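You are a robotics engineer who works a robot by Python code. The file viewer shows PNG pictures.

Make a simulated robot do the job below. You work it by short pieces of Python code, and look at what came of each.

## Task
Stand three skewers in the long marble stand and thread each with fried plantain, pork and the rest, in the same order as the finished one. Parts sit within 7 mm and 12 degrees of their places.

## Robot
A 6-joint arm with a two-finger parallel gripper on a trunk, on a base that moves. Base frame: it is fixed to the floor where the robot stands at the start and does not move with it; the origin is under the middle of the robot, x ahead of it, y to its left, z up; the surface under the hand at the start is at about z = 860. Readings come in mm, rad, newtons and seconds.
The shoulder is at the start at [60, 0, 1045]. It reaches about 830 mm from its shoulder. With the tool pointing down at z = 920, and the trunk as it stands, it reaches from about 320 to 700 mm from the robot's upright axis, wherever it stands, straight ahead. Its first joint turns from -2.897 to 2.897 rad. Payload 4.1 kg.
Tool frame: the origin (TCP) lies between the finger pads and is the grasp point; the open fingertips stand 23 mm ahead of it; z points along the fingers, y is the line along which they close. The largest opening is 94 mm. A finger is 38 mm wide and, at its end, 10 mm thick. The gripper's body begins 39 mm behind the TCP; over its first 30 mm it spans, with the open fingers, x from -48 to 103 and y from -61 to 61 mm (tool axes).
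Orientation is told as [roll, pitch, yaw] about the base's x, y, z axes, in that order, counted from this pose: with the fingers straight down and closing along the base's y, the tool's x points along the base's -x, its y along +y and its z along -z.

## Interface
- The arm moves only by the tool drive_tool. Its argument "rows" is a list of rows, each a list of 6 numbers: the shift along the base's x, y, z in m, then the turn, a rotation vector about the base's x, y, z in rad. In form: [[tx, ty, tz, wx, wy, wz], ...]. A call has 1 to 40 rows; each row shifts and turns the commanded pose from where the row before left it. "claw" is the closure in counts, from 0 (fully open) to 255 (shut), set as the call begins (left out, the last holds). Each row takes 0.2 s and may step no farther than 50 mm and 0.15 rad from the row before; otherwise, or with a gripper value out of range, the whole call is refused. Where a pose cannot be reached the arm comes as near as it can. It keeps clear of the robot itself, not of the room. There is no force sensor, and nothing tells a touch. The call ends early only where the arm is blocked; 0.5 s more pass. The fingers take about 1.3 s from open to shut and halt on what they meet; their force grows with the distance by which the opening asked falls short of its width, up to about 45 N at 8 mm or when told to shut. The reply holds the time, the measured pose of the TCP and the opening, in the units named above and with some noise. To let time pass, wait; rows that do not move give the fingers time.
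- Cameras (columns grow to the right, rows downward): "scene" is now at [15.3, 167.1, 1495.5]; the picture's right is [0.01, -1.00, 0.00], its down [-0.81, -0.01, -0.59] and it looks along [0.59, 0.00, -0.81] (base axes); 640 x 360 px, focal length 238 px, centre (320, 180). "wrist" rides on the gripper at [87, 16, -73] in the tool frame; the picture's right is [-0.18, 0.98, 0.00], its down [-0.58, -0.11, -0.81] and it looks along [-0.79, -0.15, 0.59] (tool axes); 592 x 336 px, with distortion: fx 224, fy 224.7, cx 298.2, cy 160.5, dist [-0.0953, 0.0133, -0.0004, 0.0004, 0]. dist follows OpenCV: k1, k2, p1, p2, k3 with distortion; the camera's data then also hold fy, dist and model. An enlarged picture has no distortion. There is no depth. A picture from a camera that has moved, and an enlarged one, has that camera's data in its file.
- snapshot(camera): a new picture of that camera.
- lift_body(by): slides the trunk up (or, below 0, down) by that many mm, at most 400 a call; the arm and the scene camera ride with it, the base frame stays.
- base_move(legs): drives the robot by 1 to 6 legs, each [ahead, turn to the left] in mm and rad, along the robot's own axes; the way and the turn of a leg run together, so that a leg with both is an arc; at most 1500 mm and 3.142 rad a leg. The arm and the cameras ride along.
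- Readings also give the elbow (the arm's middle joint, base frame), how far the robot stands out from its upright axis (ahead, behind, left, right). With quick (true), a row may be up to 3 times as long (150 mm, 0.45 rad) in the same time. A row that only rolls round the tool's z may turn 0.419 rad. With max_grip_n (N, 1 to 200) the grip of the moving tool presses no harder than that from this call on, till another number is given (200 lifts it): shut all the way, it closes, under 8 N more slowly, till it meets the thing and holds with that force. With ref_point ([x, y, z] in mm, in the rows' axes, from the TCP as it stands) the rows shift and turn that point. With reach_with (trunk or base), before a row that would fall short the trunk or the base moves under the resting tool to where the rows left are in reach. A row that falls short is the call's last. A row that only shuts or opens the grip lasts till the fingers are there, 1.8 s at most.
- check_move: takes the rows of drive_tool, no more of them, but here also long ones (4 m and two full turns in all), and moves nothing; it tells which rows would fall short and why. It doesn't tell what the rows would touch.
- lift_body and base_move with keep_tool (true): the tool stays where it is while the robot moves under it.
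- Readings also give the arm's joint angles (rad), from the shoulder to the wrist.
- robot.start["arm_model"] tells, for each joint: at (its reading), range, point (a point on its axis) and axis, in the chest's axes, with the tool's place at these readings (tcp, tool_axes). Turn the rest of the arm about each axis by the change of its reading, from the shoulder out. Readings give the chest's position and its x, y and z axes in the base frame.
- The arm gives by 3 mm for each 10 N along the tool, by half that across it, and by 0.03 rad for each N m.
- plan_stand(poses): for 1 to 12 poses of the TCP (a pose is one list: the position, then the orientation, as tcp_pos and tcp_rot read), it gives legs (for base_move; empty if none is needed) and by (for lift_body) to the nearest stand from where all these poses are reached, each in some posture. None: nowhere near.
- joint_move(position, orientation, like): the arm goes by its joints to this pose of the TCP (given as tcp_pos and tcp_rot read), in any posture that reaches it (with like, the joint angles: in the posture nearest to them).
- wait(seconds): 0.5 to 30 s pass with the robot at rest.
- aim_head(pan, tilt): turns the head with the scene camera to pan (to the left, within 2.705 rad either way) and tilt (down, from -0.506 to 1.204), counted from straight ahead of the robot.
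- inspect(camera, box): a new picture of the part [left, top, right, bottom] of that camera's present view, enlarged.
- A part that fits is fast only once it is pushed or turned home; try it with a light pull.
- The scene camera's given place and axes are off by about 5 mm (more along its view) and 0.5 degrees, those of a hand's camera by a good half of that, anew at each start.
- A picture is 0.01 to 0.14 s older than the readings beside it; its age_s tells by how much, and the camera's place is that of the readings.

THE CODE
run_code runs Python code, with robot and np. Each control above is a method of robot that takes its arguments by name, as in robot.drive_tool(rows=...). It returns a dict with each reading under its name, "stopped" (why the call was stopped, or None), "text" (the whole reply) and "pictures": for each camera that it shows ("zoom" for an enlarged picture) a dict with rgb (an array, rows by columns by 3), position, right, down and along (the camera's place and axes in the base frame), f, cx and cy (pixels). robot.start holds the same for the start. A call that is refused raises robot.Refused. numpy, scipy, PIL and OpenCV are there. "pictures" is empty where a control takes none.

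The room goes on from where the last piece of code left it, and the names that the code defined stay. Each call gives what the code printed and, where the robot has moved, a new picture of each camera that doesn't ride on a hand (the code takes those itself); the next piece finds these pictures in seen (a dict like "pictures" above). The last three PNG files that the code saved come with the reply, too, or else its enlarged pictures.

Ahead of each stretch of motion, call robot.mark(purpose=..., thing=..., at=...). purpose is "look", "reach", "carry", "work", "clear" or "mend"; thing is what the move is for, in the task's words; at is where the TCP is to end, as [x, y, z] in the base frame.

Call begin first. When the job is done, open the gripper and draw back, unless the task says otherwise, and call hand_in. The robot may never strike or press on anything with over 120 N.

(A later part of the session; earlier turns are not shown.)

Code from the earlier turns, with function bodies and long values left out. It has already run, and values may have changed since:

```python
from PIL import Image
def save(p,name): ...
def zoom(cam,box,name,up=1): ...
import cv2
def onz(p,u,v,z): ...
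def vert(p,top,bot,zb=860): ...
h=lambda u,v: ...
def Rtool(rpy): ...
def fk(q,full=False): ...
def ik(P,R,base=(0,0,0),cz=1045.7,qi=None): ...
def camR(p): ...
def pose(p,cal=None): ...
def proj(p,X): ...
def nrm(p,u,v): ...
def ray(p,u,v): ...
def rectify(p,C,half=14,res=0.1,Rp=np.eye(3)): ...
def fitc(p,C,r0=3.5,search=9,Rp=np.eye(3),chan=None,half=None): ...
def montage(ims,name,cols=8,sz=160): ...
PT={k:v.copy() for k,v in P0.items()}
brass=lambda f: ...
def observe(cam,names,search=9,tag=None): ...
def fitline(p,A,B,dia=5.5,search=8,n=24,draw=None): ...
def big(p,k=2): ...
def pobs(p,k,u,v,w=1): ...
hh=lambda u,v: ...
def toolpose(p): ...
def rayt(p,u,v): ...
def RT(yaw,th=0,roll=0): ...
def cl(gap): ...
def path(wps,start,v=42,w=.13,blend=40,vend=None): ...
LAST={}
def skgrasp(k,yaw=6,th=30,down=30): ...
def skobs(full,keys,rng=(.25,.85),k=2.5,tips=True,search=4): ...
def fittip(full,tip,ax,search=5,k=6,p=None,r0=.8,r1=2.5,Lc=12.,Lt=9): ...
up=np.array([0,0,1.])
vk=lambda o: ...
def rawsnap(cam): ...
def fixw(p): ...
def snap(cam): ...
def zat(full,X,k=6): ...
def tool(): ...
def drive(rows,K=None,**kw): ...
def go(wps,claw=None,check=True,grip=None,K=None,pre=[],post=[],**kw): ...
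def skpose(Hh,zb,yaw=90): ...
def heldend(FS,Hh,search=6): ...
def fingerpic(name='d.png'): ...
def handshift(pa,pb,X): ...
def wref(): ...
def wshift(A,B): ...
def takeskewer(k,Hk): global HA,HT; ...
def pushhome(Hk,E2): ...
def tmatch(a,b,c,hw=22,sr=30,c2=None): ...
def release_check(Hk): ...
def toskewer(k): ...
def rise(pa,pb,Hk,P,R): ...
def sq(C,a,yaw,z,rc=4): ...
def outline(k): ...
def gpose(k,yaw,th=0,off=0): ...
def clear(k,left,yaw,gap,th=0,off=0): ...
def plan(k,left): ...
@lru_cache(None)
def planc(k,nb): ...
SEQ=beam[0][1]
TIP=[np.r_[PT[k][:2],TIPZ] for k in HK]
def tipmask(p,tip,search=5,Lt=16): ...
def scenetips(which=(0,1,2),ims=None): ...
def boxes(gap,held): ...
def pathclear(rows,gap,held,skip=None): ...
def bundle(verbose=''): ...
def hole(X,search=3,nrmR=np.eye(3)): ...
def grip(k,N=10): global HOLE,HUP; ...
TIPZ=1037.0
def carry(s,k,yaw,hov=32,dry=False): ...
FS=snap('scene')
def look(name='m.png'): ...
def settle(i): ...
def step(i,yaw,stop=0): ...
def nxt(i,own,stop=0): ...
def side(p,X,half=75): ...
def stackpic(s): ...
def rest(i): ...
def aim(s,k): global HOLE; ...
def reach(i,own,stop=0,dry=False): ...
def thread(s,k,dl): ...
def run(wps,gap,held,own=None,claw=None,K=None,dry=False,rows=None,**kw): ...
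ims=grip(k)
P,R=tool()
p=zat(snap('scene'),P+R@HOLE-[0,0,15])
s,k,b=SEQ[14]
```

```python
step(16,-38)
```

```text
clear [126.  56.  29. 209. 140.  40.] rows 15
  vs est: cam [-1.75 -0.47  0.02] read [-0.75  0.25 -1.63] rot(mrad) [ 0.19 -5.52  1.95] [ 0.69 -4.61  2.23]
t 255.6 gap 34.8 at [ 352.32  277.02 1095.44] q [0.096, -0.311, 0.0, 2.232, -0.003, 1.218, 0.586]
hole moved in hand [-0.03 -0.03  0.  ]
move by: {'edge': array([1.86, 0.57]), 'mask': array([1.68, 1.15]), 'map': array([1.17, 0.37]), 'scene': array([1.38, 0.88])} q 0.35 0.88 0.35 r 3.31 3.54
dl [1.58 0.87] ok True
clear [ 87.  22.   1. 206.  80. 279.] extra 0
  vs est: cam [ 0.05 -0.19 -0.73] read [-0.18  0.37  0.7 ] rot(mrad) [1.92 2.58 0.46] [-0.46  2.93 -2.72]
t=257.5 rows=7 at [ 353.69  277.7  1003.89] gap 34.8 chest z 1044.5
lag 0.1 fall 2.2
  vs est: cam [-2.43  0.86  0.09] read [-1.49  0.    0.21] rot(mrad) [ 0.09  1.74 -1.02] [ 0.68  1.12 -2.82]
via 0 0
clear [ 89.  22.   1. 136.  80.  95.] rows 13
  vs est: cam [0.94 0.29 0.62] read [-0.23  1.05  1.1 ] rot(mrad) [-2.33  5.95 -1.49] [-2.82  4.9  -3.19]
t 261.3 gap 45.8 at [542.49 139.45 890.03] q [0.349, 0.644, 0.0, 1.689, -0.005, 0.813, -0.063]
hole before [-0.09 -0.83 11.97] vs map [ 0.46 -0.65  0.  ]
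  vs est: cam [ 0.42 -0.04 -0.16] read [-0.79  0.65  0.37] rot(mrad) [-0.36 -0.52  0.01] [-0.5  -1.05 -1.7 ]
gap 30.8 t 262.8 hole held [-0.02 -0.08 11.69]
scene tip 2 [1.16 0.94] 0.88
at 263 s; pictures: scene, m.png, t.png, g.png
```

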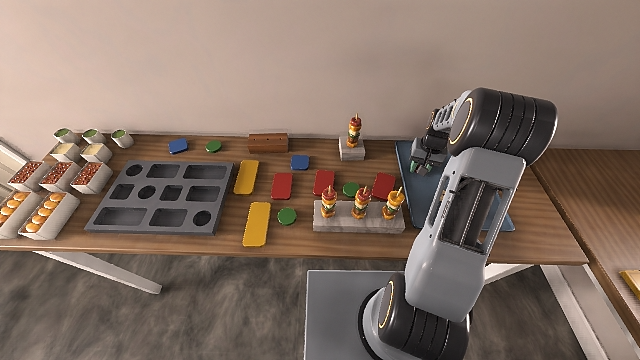

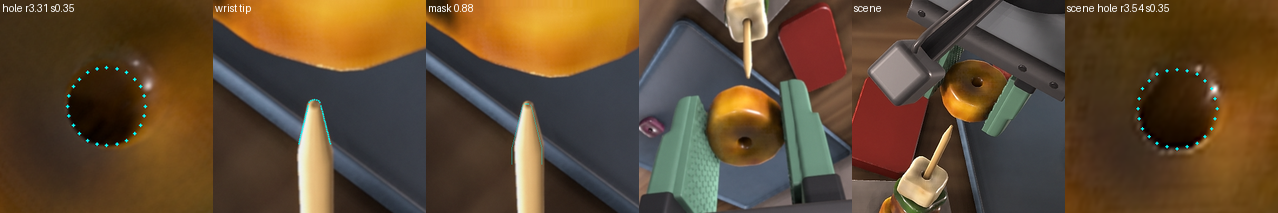

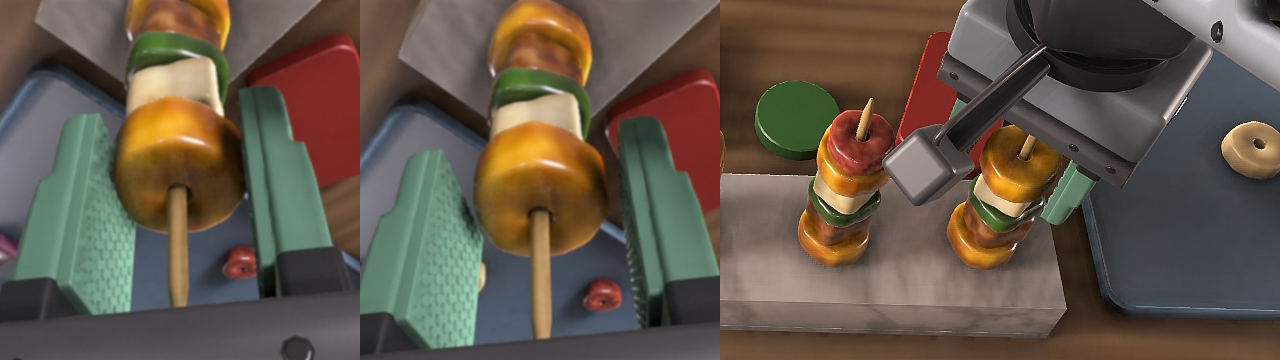

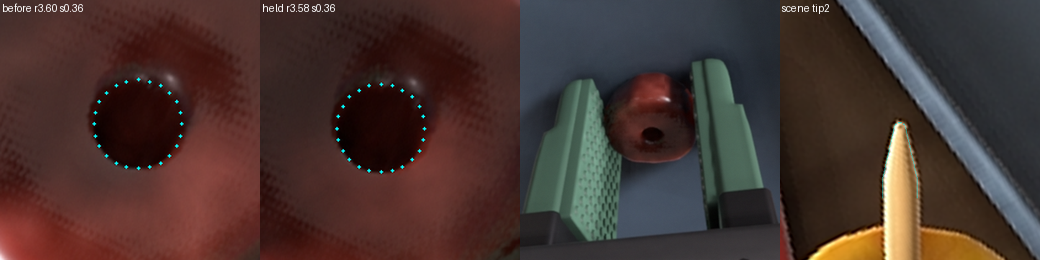

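```python
s,k,b=SEQ[17];carry(s,k,-33);dl,ok=aim(s,k);assert ok
thread(s,k,dl)
P,R=tool();END=np.array([400,120,1125.])
robot.mark(purpose='clear',thing='finished skewers',at=END.tolist())
run([(np.r_[P[:2],1100],R),(END,R)],94,False,own=2,claw=0,K=.6,blend=30)
FS=snap('scene');p=zat(FS,[353,360,965],5);save(big(p),'d.png')
ims=[side(zat(FS,np.r_[X[:2],965]),np.r_[X[:2],965],70)[:,190:-190] for X in TIP+[np.array([622.5,363.6,0])]]
save(np.hstack(ims),'e.png') 
```

```text
clear [128.  58.  23. 137.  83.  93.] rows 12
  vs est: cam [-0.99  0.21  0.58] read [-2.28 -0.8  -0.09] rot(mrad) [-1.18 -2.57  2.26] [-2.85 -4.12  1.98]
t 265.6 gap 30.8 at [ 352.58  276.54 1095.09] q [0.098, -0.309, 0.0, 2.229, -0.002, 1.223, 0.496]
hole moved in hand [-2.83 -1.24 -0.  ]
move by: {'edge': array([-0.4 ,  3.33]), 'mask': array([-0.67,  3.89]), 'map': array([-1.04,  2.45]), 'scene': array([1.49, 5.13])} q 0.1 0.84 0.13 r 3.52 3.27
dl [-0.64  3.38] ok False
Traceback (most recent call last):
  File "code76", line 2, in <module>
    s,k,b=SEQ[17];carry(s,k,-33);dl,ok=aim(s,k);assert ok
                                                       ^^
AssertionError
at 266 s; pictures: scene, m.png
```

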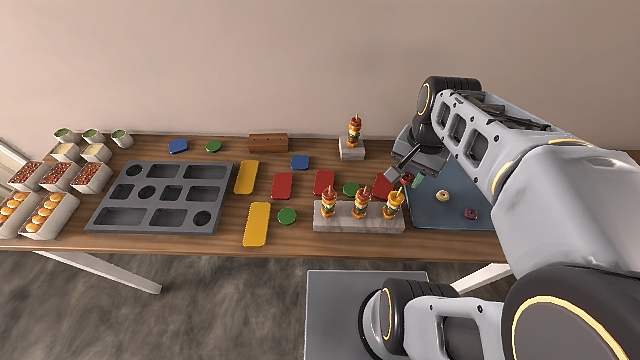

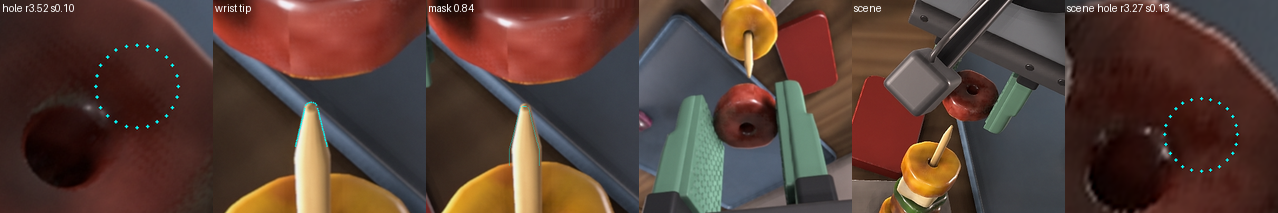

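```python
P,R=tool();C0=P+R@[0,0,18]
FW=snap('wrist');pw=zat(FW,C0,4);FS=snap('scene');ps=zat(FS,C0);save(big(pw),'w.png');uv=proj(ps,C0)[0].astype(int)
save(cv2.resize(ps['rgb'][uv[1]-80:uv[1]+80,uv[0]-100:uv[0]+100],None,fx=5,fy=5,interpolation=cv2.INTER_CUBIC),'d.png');print(uv,LAST['r']['finger_gap'])
```

```text
[323 183] 30.8
at 266 s; pictures: w.png, d.png
```

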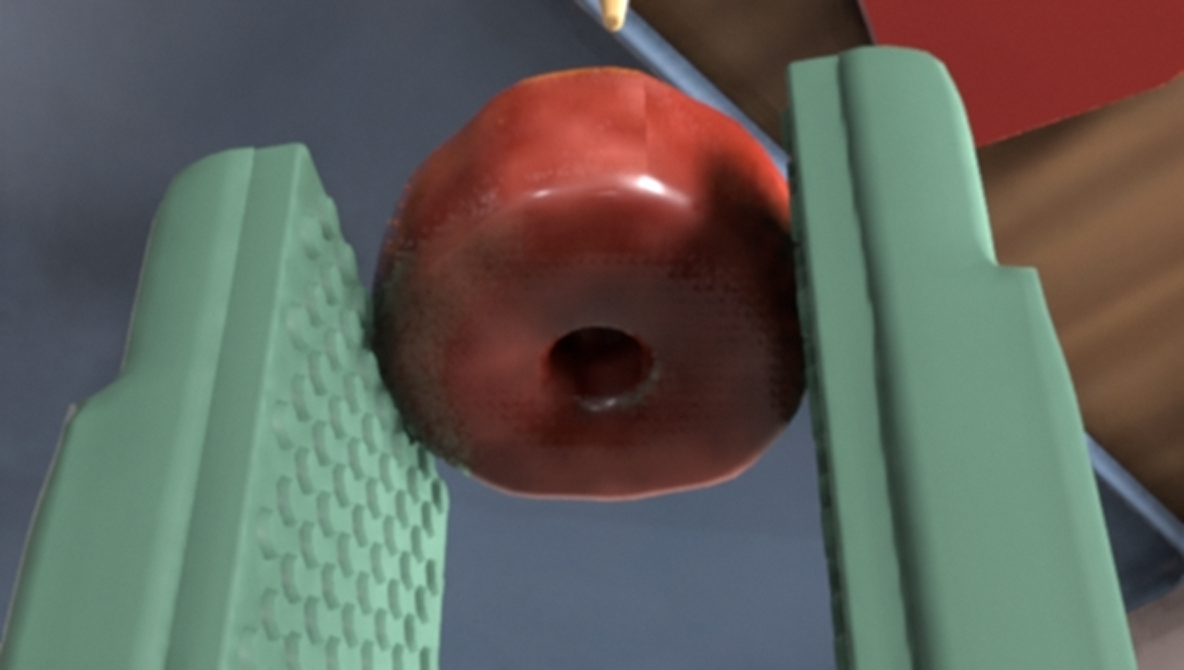

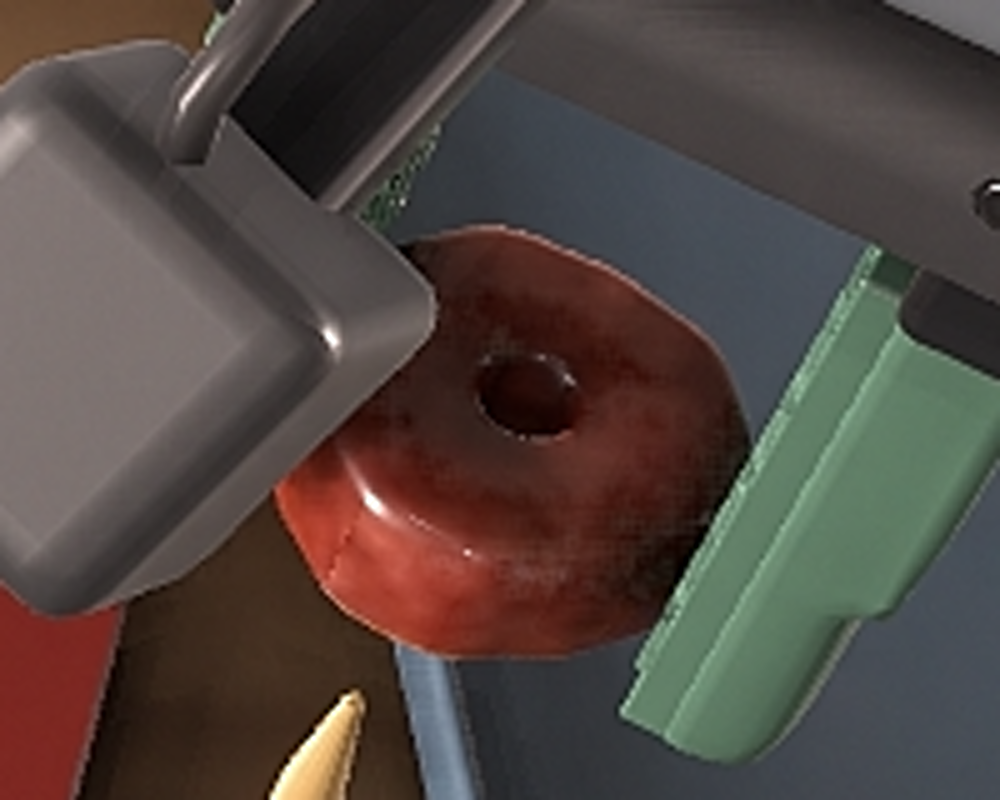

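```python
P,R=tool();H0=np.array([-0.02,-0.08,11.69]);X0=P+R@(H0+[5,0,0])
p6=zat(FW,X0);Xw,rw,qw,v1=fitc(p6,X0,3.5,3);Xs,rs,qs,v2=fitc(ps,X0,3.5,3)
print('wrist',R.T@(Xw-P),rw,qw,'scene',R.T@(Xs-P),rs,qs)
pt=zat(FW,TIP[2]-[0,0,4]);Tw=tipmask(pt,TIP[2],3)[0];Tw2=onz(pt,*proj(pt,fittip(FW,TIP[2],up,3,p=pt)[0]['X'])[0],TIPZ);Ts=tipmask(ps,TIP[2],3)[0];print('tip w-s',R.T@(Tw-Ts),R.T@(Tw2-Ts))
o1,d1=ray(p6,*proj(p6,Xw)[0]);o2_,d2=ray(ps,*proj(ps,Xs)[0]);off=(Tw+Tw2)/2-Ts
for dz in(-1,0,1,2,3,4,5,6):
    z=Xw[2]-dz;a=o1+d1*(z-o1[2])/d1[2];b_=o2_+d2*(z-o2_[2])/d2[2]+off;print(dz,R.T@(a-P),'scene-wrist',R.T@(b_-a))
old=np.array(Image.open('g.png'))[:260,520:780];w=zat(FW,P+R@H0,2.2);new=np.array(Image.fromarray(w['rgb'][:,128:464]).resize((260,260),Image.LANCZOS))
save(np.hstack([cv2.resize(a[30:200,40:220],None,fx=3.5,fy=3.5,interpolation=cv2.INTER_CUBIC) for a in(np.clip(old*1.7,0,255).astype(np.uint8),new)]),'d.png');montage([('w',v1),('s',v2)],'m.png',2,300)
```

```text
wrist [ 4.72  1.09 11.69] 3.4616771616958317 0.3401229792621693 scene [ 4.16 -1.27 11.69] 3.579076321327484 0.34903637766369744
tip w-s [ 0.34  1.41 -0.  ] [-0.19  1.09 -0.  ]
-1 [ 5.7   1.27 10.69] scene-wrist [-0.57 -1.32  0.  ]
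0 [ 4.72  1.09 11.69] scene-wrist [-0.48 -1.1   0.  ]
1 [ 3.74  0.9  12.68] scene-wrist [-0.39 -0.88  0.  ]
2 [ 2.76  0.72 13.68] scene-wrist [-0.3  -0.66  0.  ]
3 [ 1.78  0.54 14.68] scene-wrist [-0.2  -0.44  0.  ]
4 [ 0.8   0.36 15.68] scene-wrist [-0.11 -0.22  0.  ]
5 [-0.18  0.17 16.68] scene-wrist [-0.02  0.   -0.  ]
6 [-1.16 -0.01 17.68] scene-wrist [ 0.07  0.22 -0.  ]
at 266 s; pictures: d.png, m.png
```

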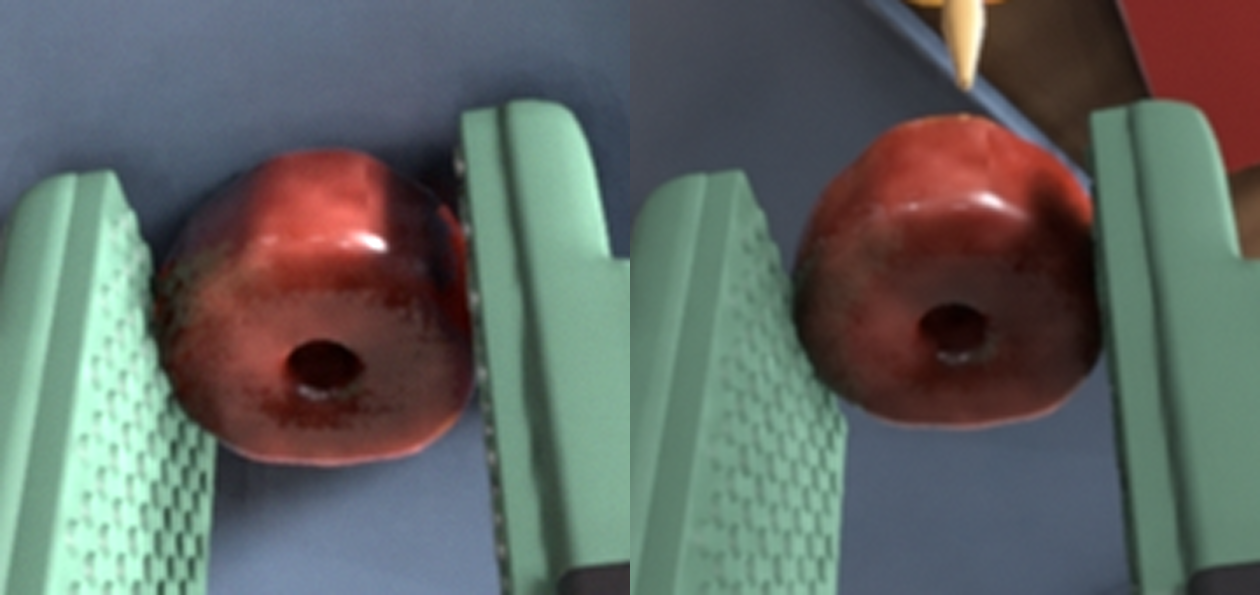

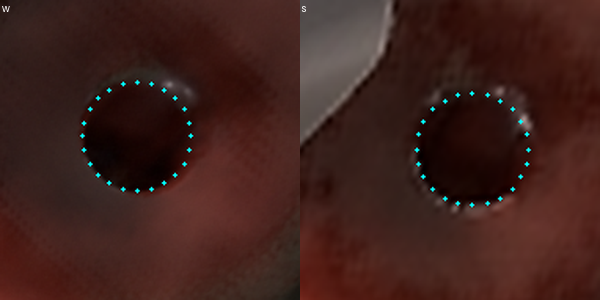

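```python
HOLE=np.array([-.15,.15,16.65]);dl,ok=aim(s,k);assert ok
thread(s,k,dl)
P,R=tool();END=np.array([400,120,1125.])
robot.mark(purpose='clear',thing='finished skewers',at=END.tolist())
run([(np.r_[P[:2],1100],R),(END,R)],94,False,own=2,claw=0,K=.6,blend=30)
def side(p,X,half=75):
    o,_=pose(p);v=(X-o)/np.linalg.norm(X-o);e=np.cross(up,v);e/=np.linalg.norm(e);u=np.cross(v,e);return rectify(p,X,half,.2,np.c_[u,e,v])
FS=snap('scene');p=zat(FS,[353,360,965],5);save(big(p),'d.png')
ims=[side(zat(FS,np.r_[X[:2],965]),np.r_[X[:2],965],70)[:,190:-190] for X in TIP+[np.array([622.5,363.6,0])]]
save(np.hstack(ims),'e.png')
```

```text
hole moved in hand [ 0.1  -0.09  0.  ]
move by: {'edge': array([1.22, 0.65]), 'mask': array([0.95, 1.21]), 'map': array([ 0.59, -0.23]), 'scene': array([1.01, 0.83])} q 0.33 0.84 0.34 r 3.55 3.65
dl [1.05 0.88] ok True
clear [101.  23.   1. 211. 101. 281.] extra 0
  vs est: cam [-0.74  0.64  0.2 ] read [-0.81 -0.52 -0.95] rot(mrad) [-2.04 -0.96 -1.49] [-1.67 -1.55 -0.28]
t=267.3 rows=6 at [ 353.39  277.41 1025.18] gap 30.8 chest z 1044.5
lag -0.4 fall 1.2
  vs est: cam [-0.74  0.64  0.07] read [-0.79 -0.61 -1.18] rot(mrad) [-1.65 -0.64 -1.19] [-1.21 -1.34  0.06]
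clear [ 88.   7.  25. 205. 105. 235.] rows 8
Traceback (most recent call last):
  File "code79", line 6, in <module>
    run([(np.r_[P[:2],1100],R),(END,R)],94,False,own=2,claw=0,K=.6,blend=30)
    ~~~^^^^^^^^^^^^^^^^^^^^^^^^^^^^^^^^^^^^^^^^^^^^^^^^^^^^^^^^^^^^^^^^^^^^^
  File "code69", line 23, in run
    assert all(m[i]>(8 if i==5 else 9.5) for i in range(6) if i!=own) and (own is None or m[own]>-1.5),'too near'
           ^^^^^^^^^^^^^^^^^^^^^^^^^^^^^^^^^^^^^^^^^^^^^^^^^^^^^^^^^^^^^^^^^^^^^^^^^^^^^^^^^^^^^^^^^^^
AssertionError: too near
at 268 s; pictures: scene, m.png, t.png
```

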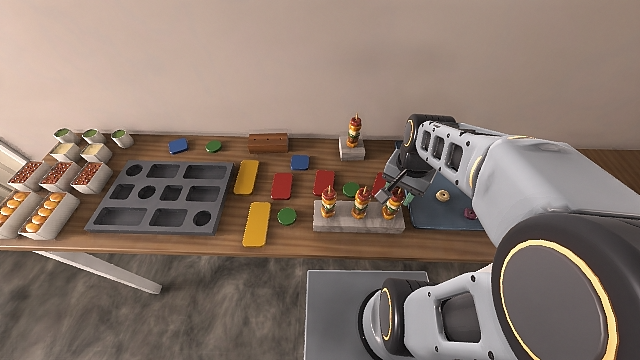

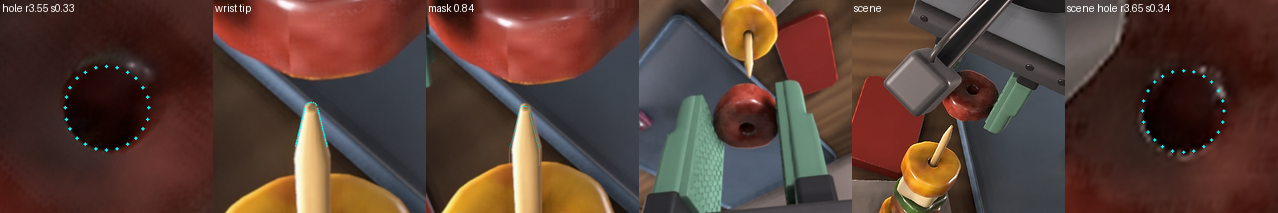

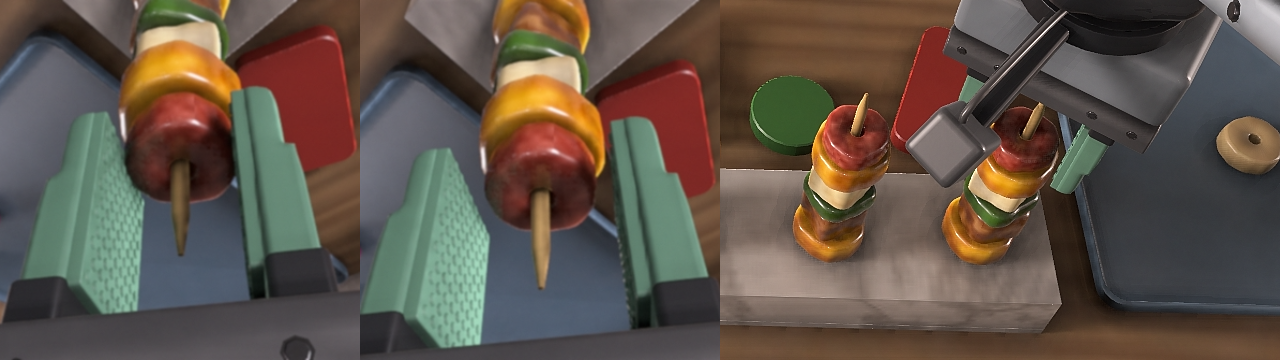

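```python
P,R=tool();END=np.array([400,120,1125.])
robot.mark(purpose='clear',thing='finished skewers',at=END.tolist())
run([(np.r_[P[:2],1100],R),(END,R)],70,False,own=2,claw=0,K=.6,blend=30)
def side(p,X,half=75):
    o,_=pose(p);v=(X-o)/np.linalg.norm(X-o);e=np.cross(up,v);e/=np.linalg.norm(e);u=np.cross(v,e);return rectify(p,X,half,.2,np.c_[u,e,v])
FS=snap('scene');p=zat(FS,[353,360,965],5);save(big(p),'d.png')
ims=[side(zat(FS,np.r_[X[:2],965]),np.r_[X[:2],965],70)[:,190:-190] for X in TIP+[np.array([622.5,363.6,0])]]
save(np.hstack(ims),'e.png');scenetips()
o2=observe('scene',['X1','X2'],search=4)
for o in o2: print(o['k'],o['X']-PT[o['k']],round(o['s'],2))
```

```text
clear [ 97.  13.  13. 212. 105. 235.] rows 8
  vs est: cam [-1.33 -0.46 -0.18] read [-2.6 -1.3 -1.3] rot(mrad) [1.69 0.04 1.56] [ 1.26 -1.49  0.23]
t 269.9 gap 93.8 at [ 399.2   119.73 1124.89] q [0.532, -0.026, 0.0, 1.874, -0.002, 1.295, 0.059]
scene tip 0 [-0.46  0.43] 0.89
scene tip 1 [0.68 0.09] 0.82
scene tip 2 [1.16 0.94] 0.88
X1 [0.13 0.01 0.  ] 0.38
X2 [-0.07  0.02  0.  ] 0.42
at 270 s; pictures: scene, d.png, e.png, scene_m.png
```

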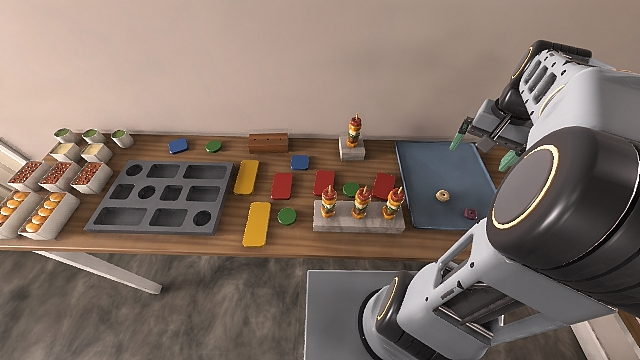

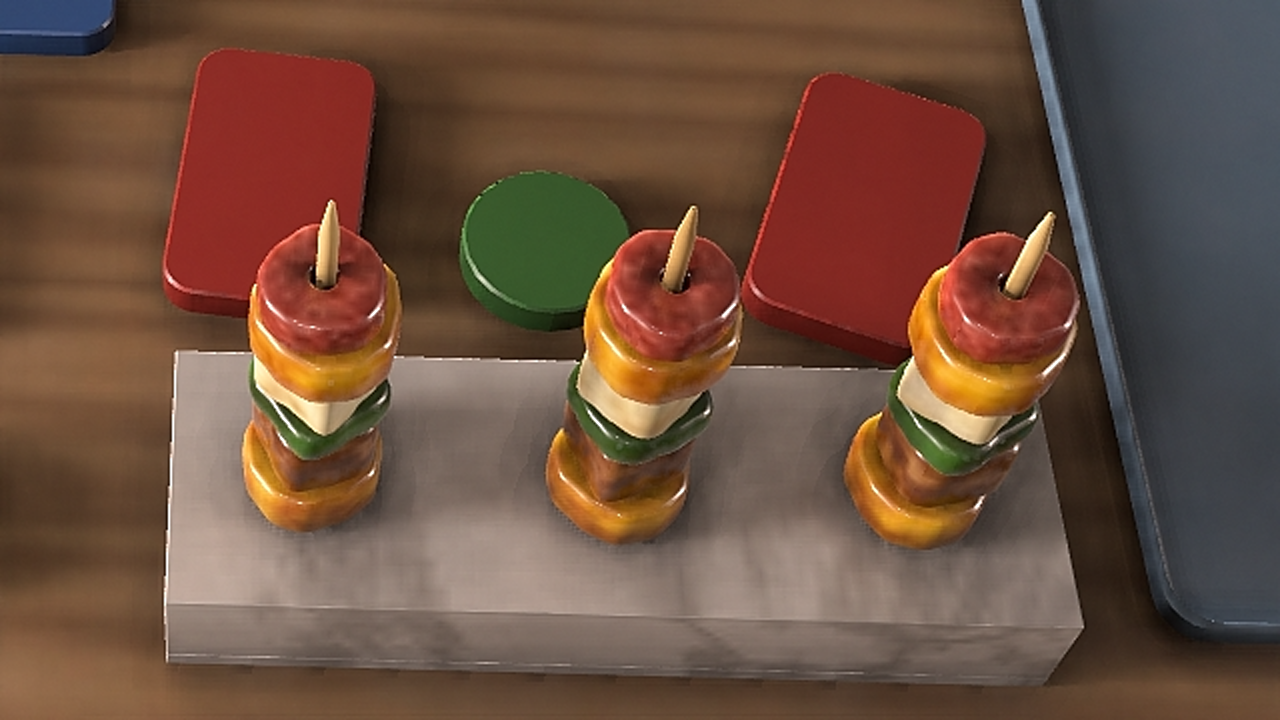

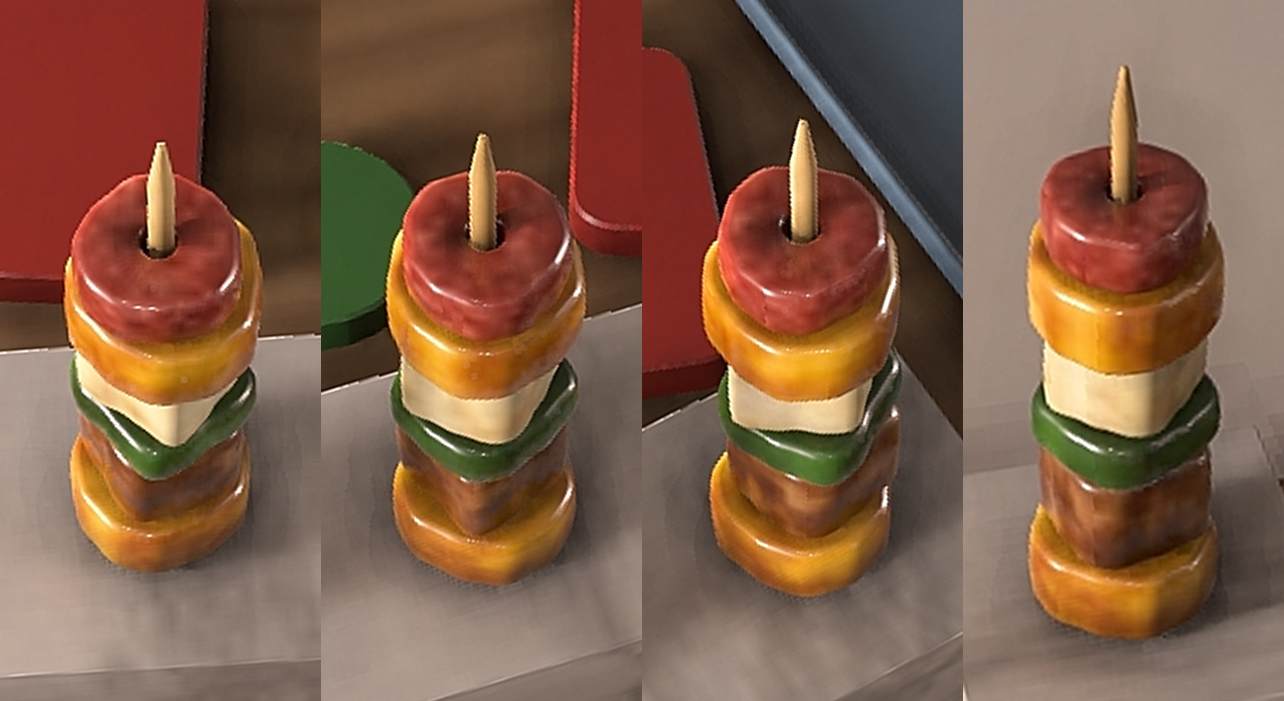

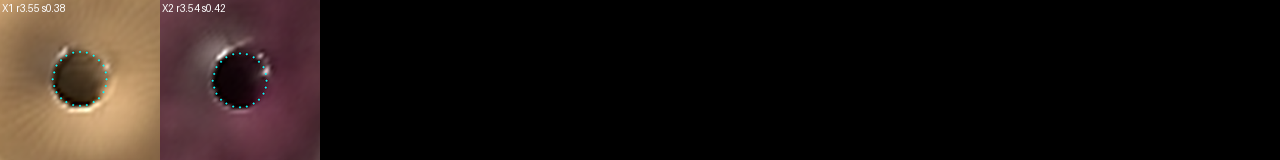

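Request:
hand_in()

```text
Handed in.
```

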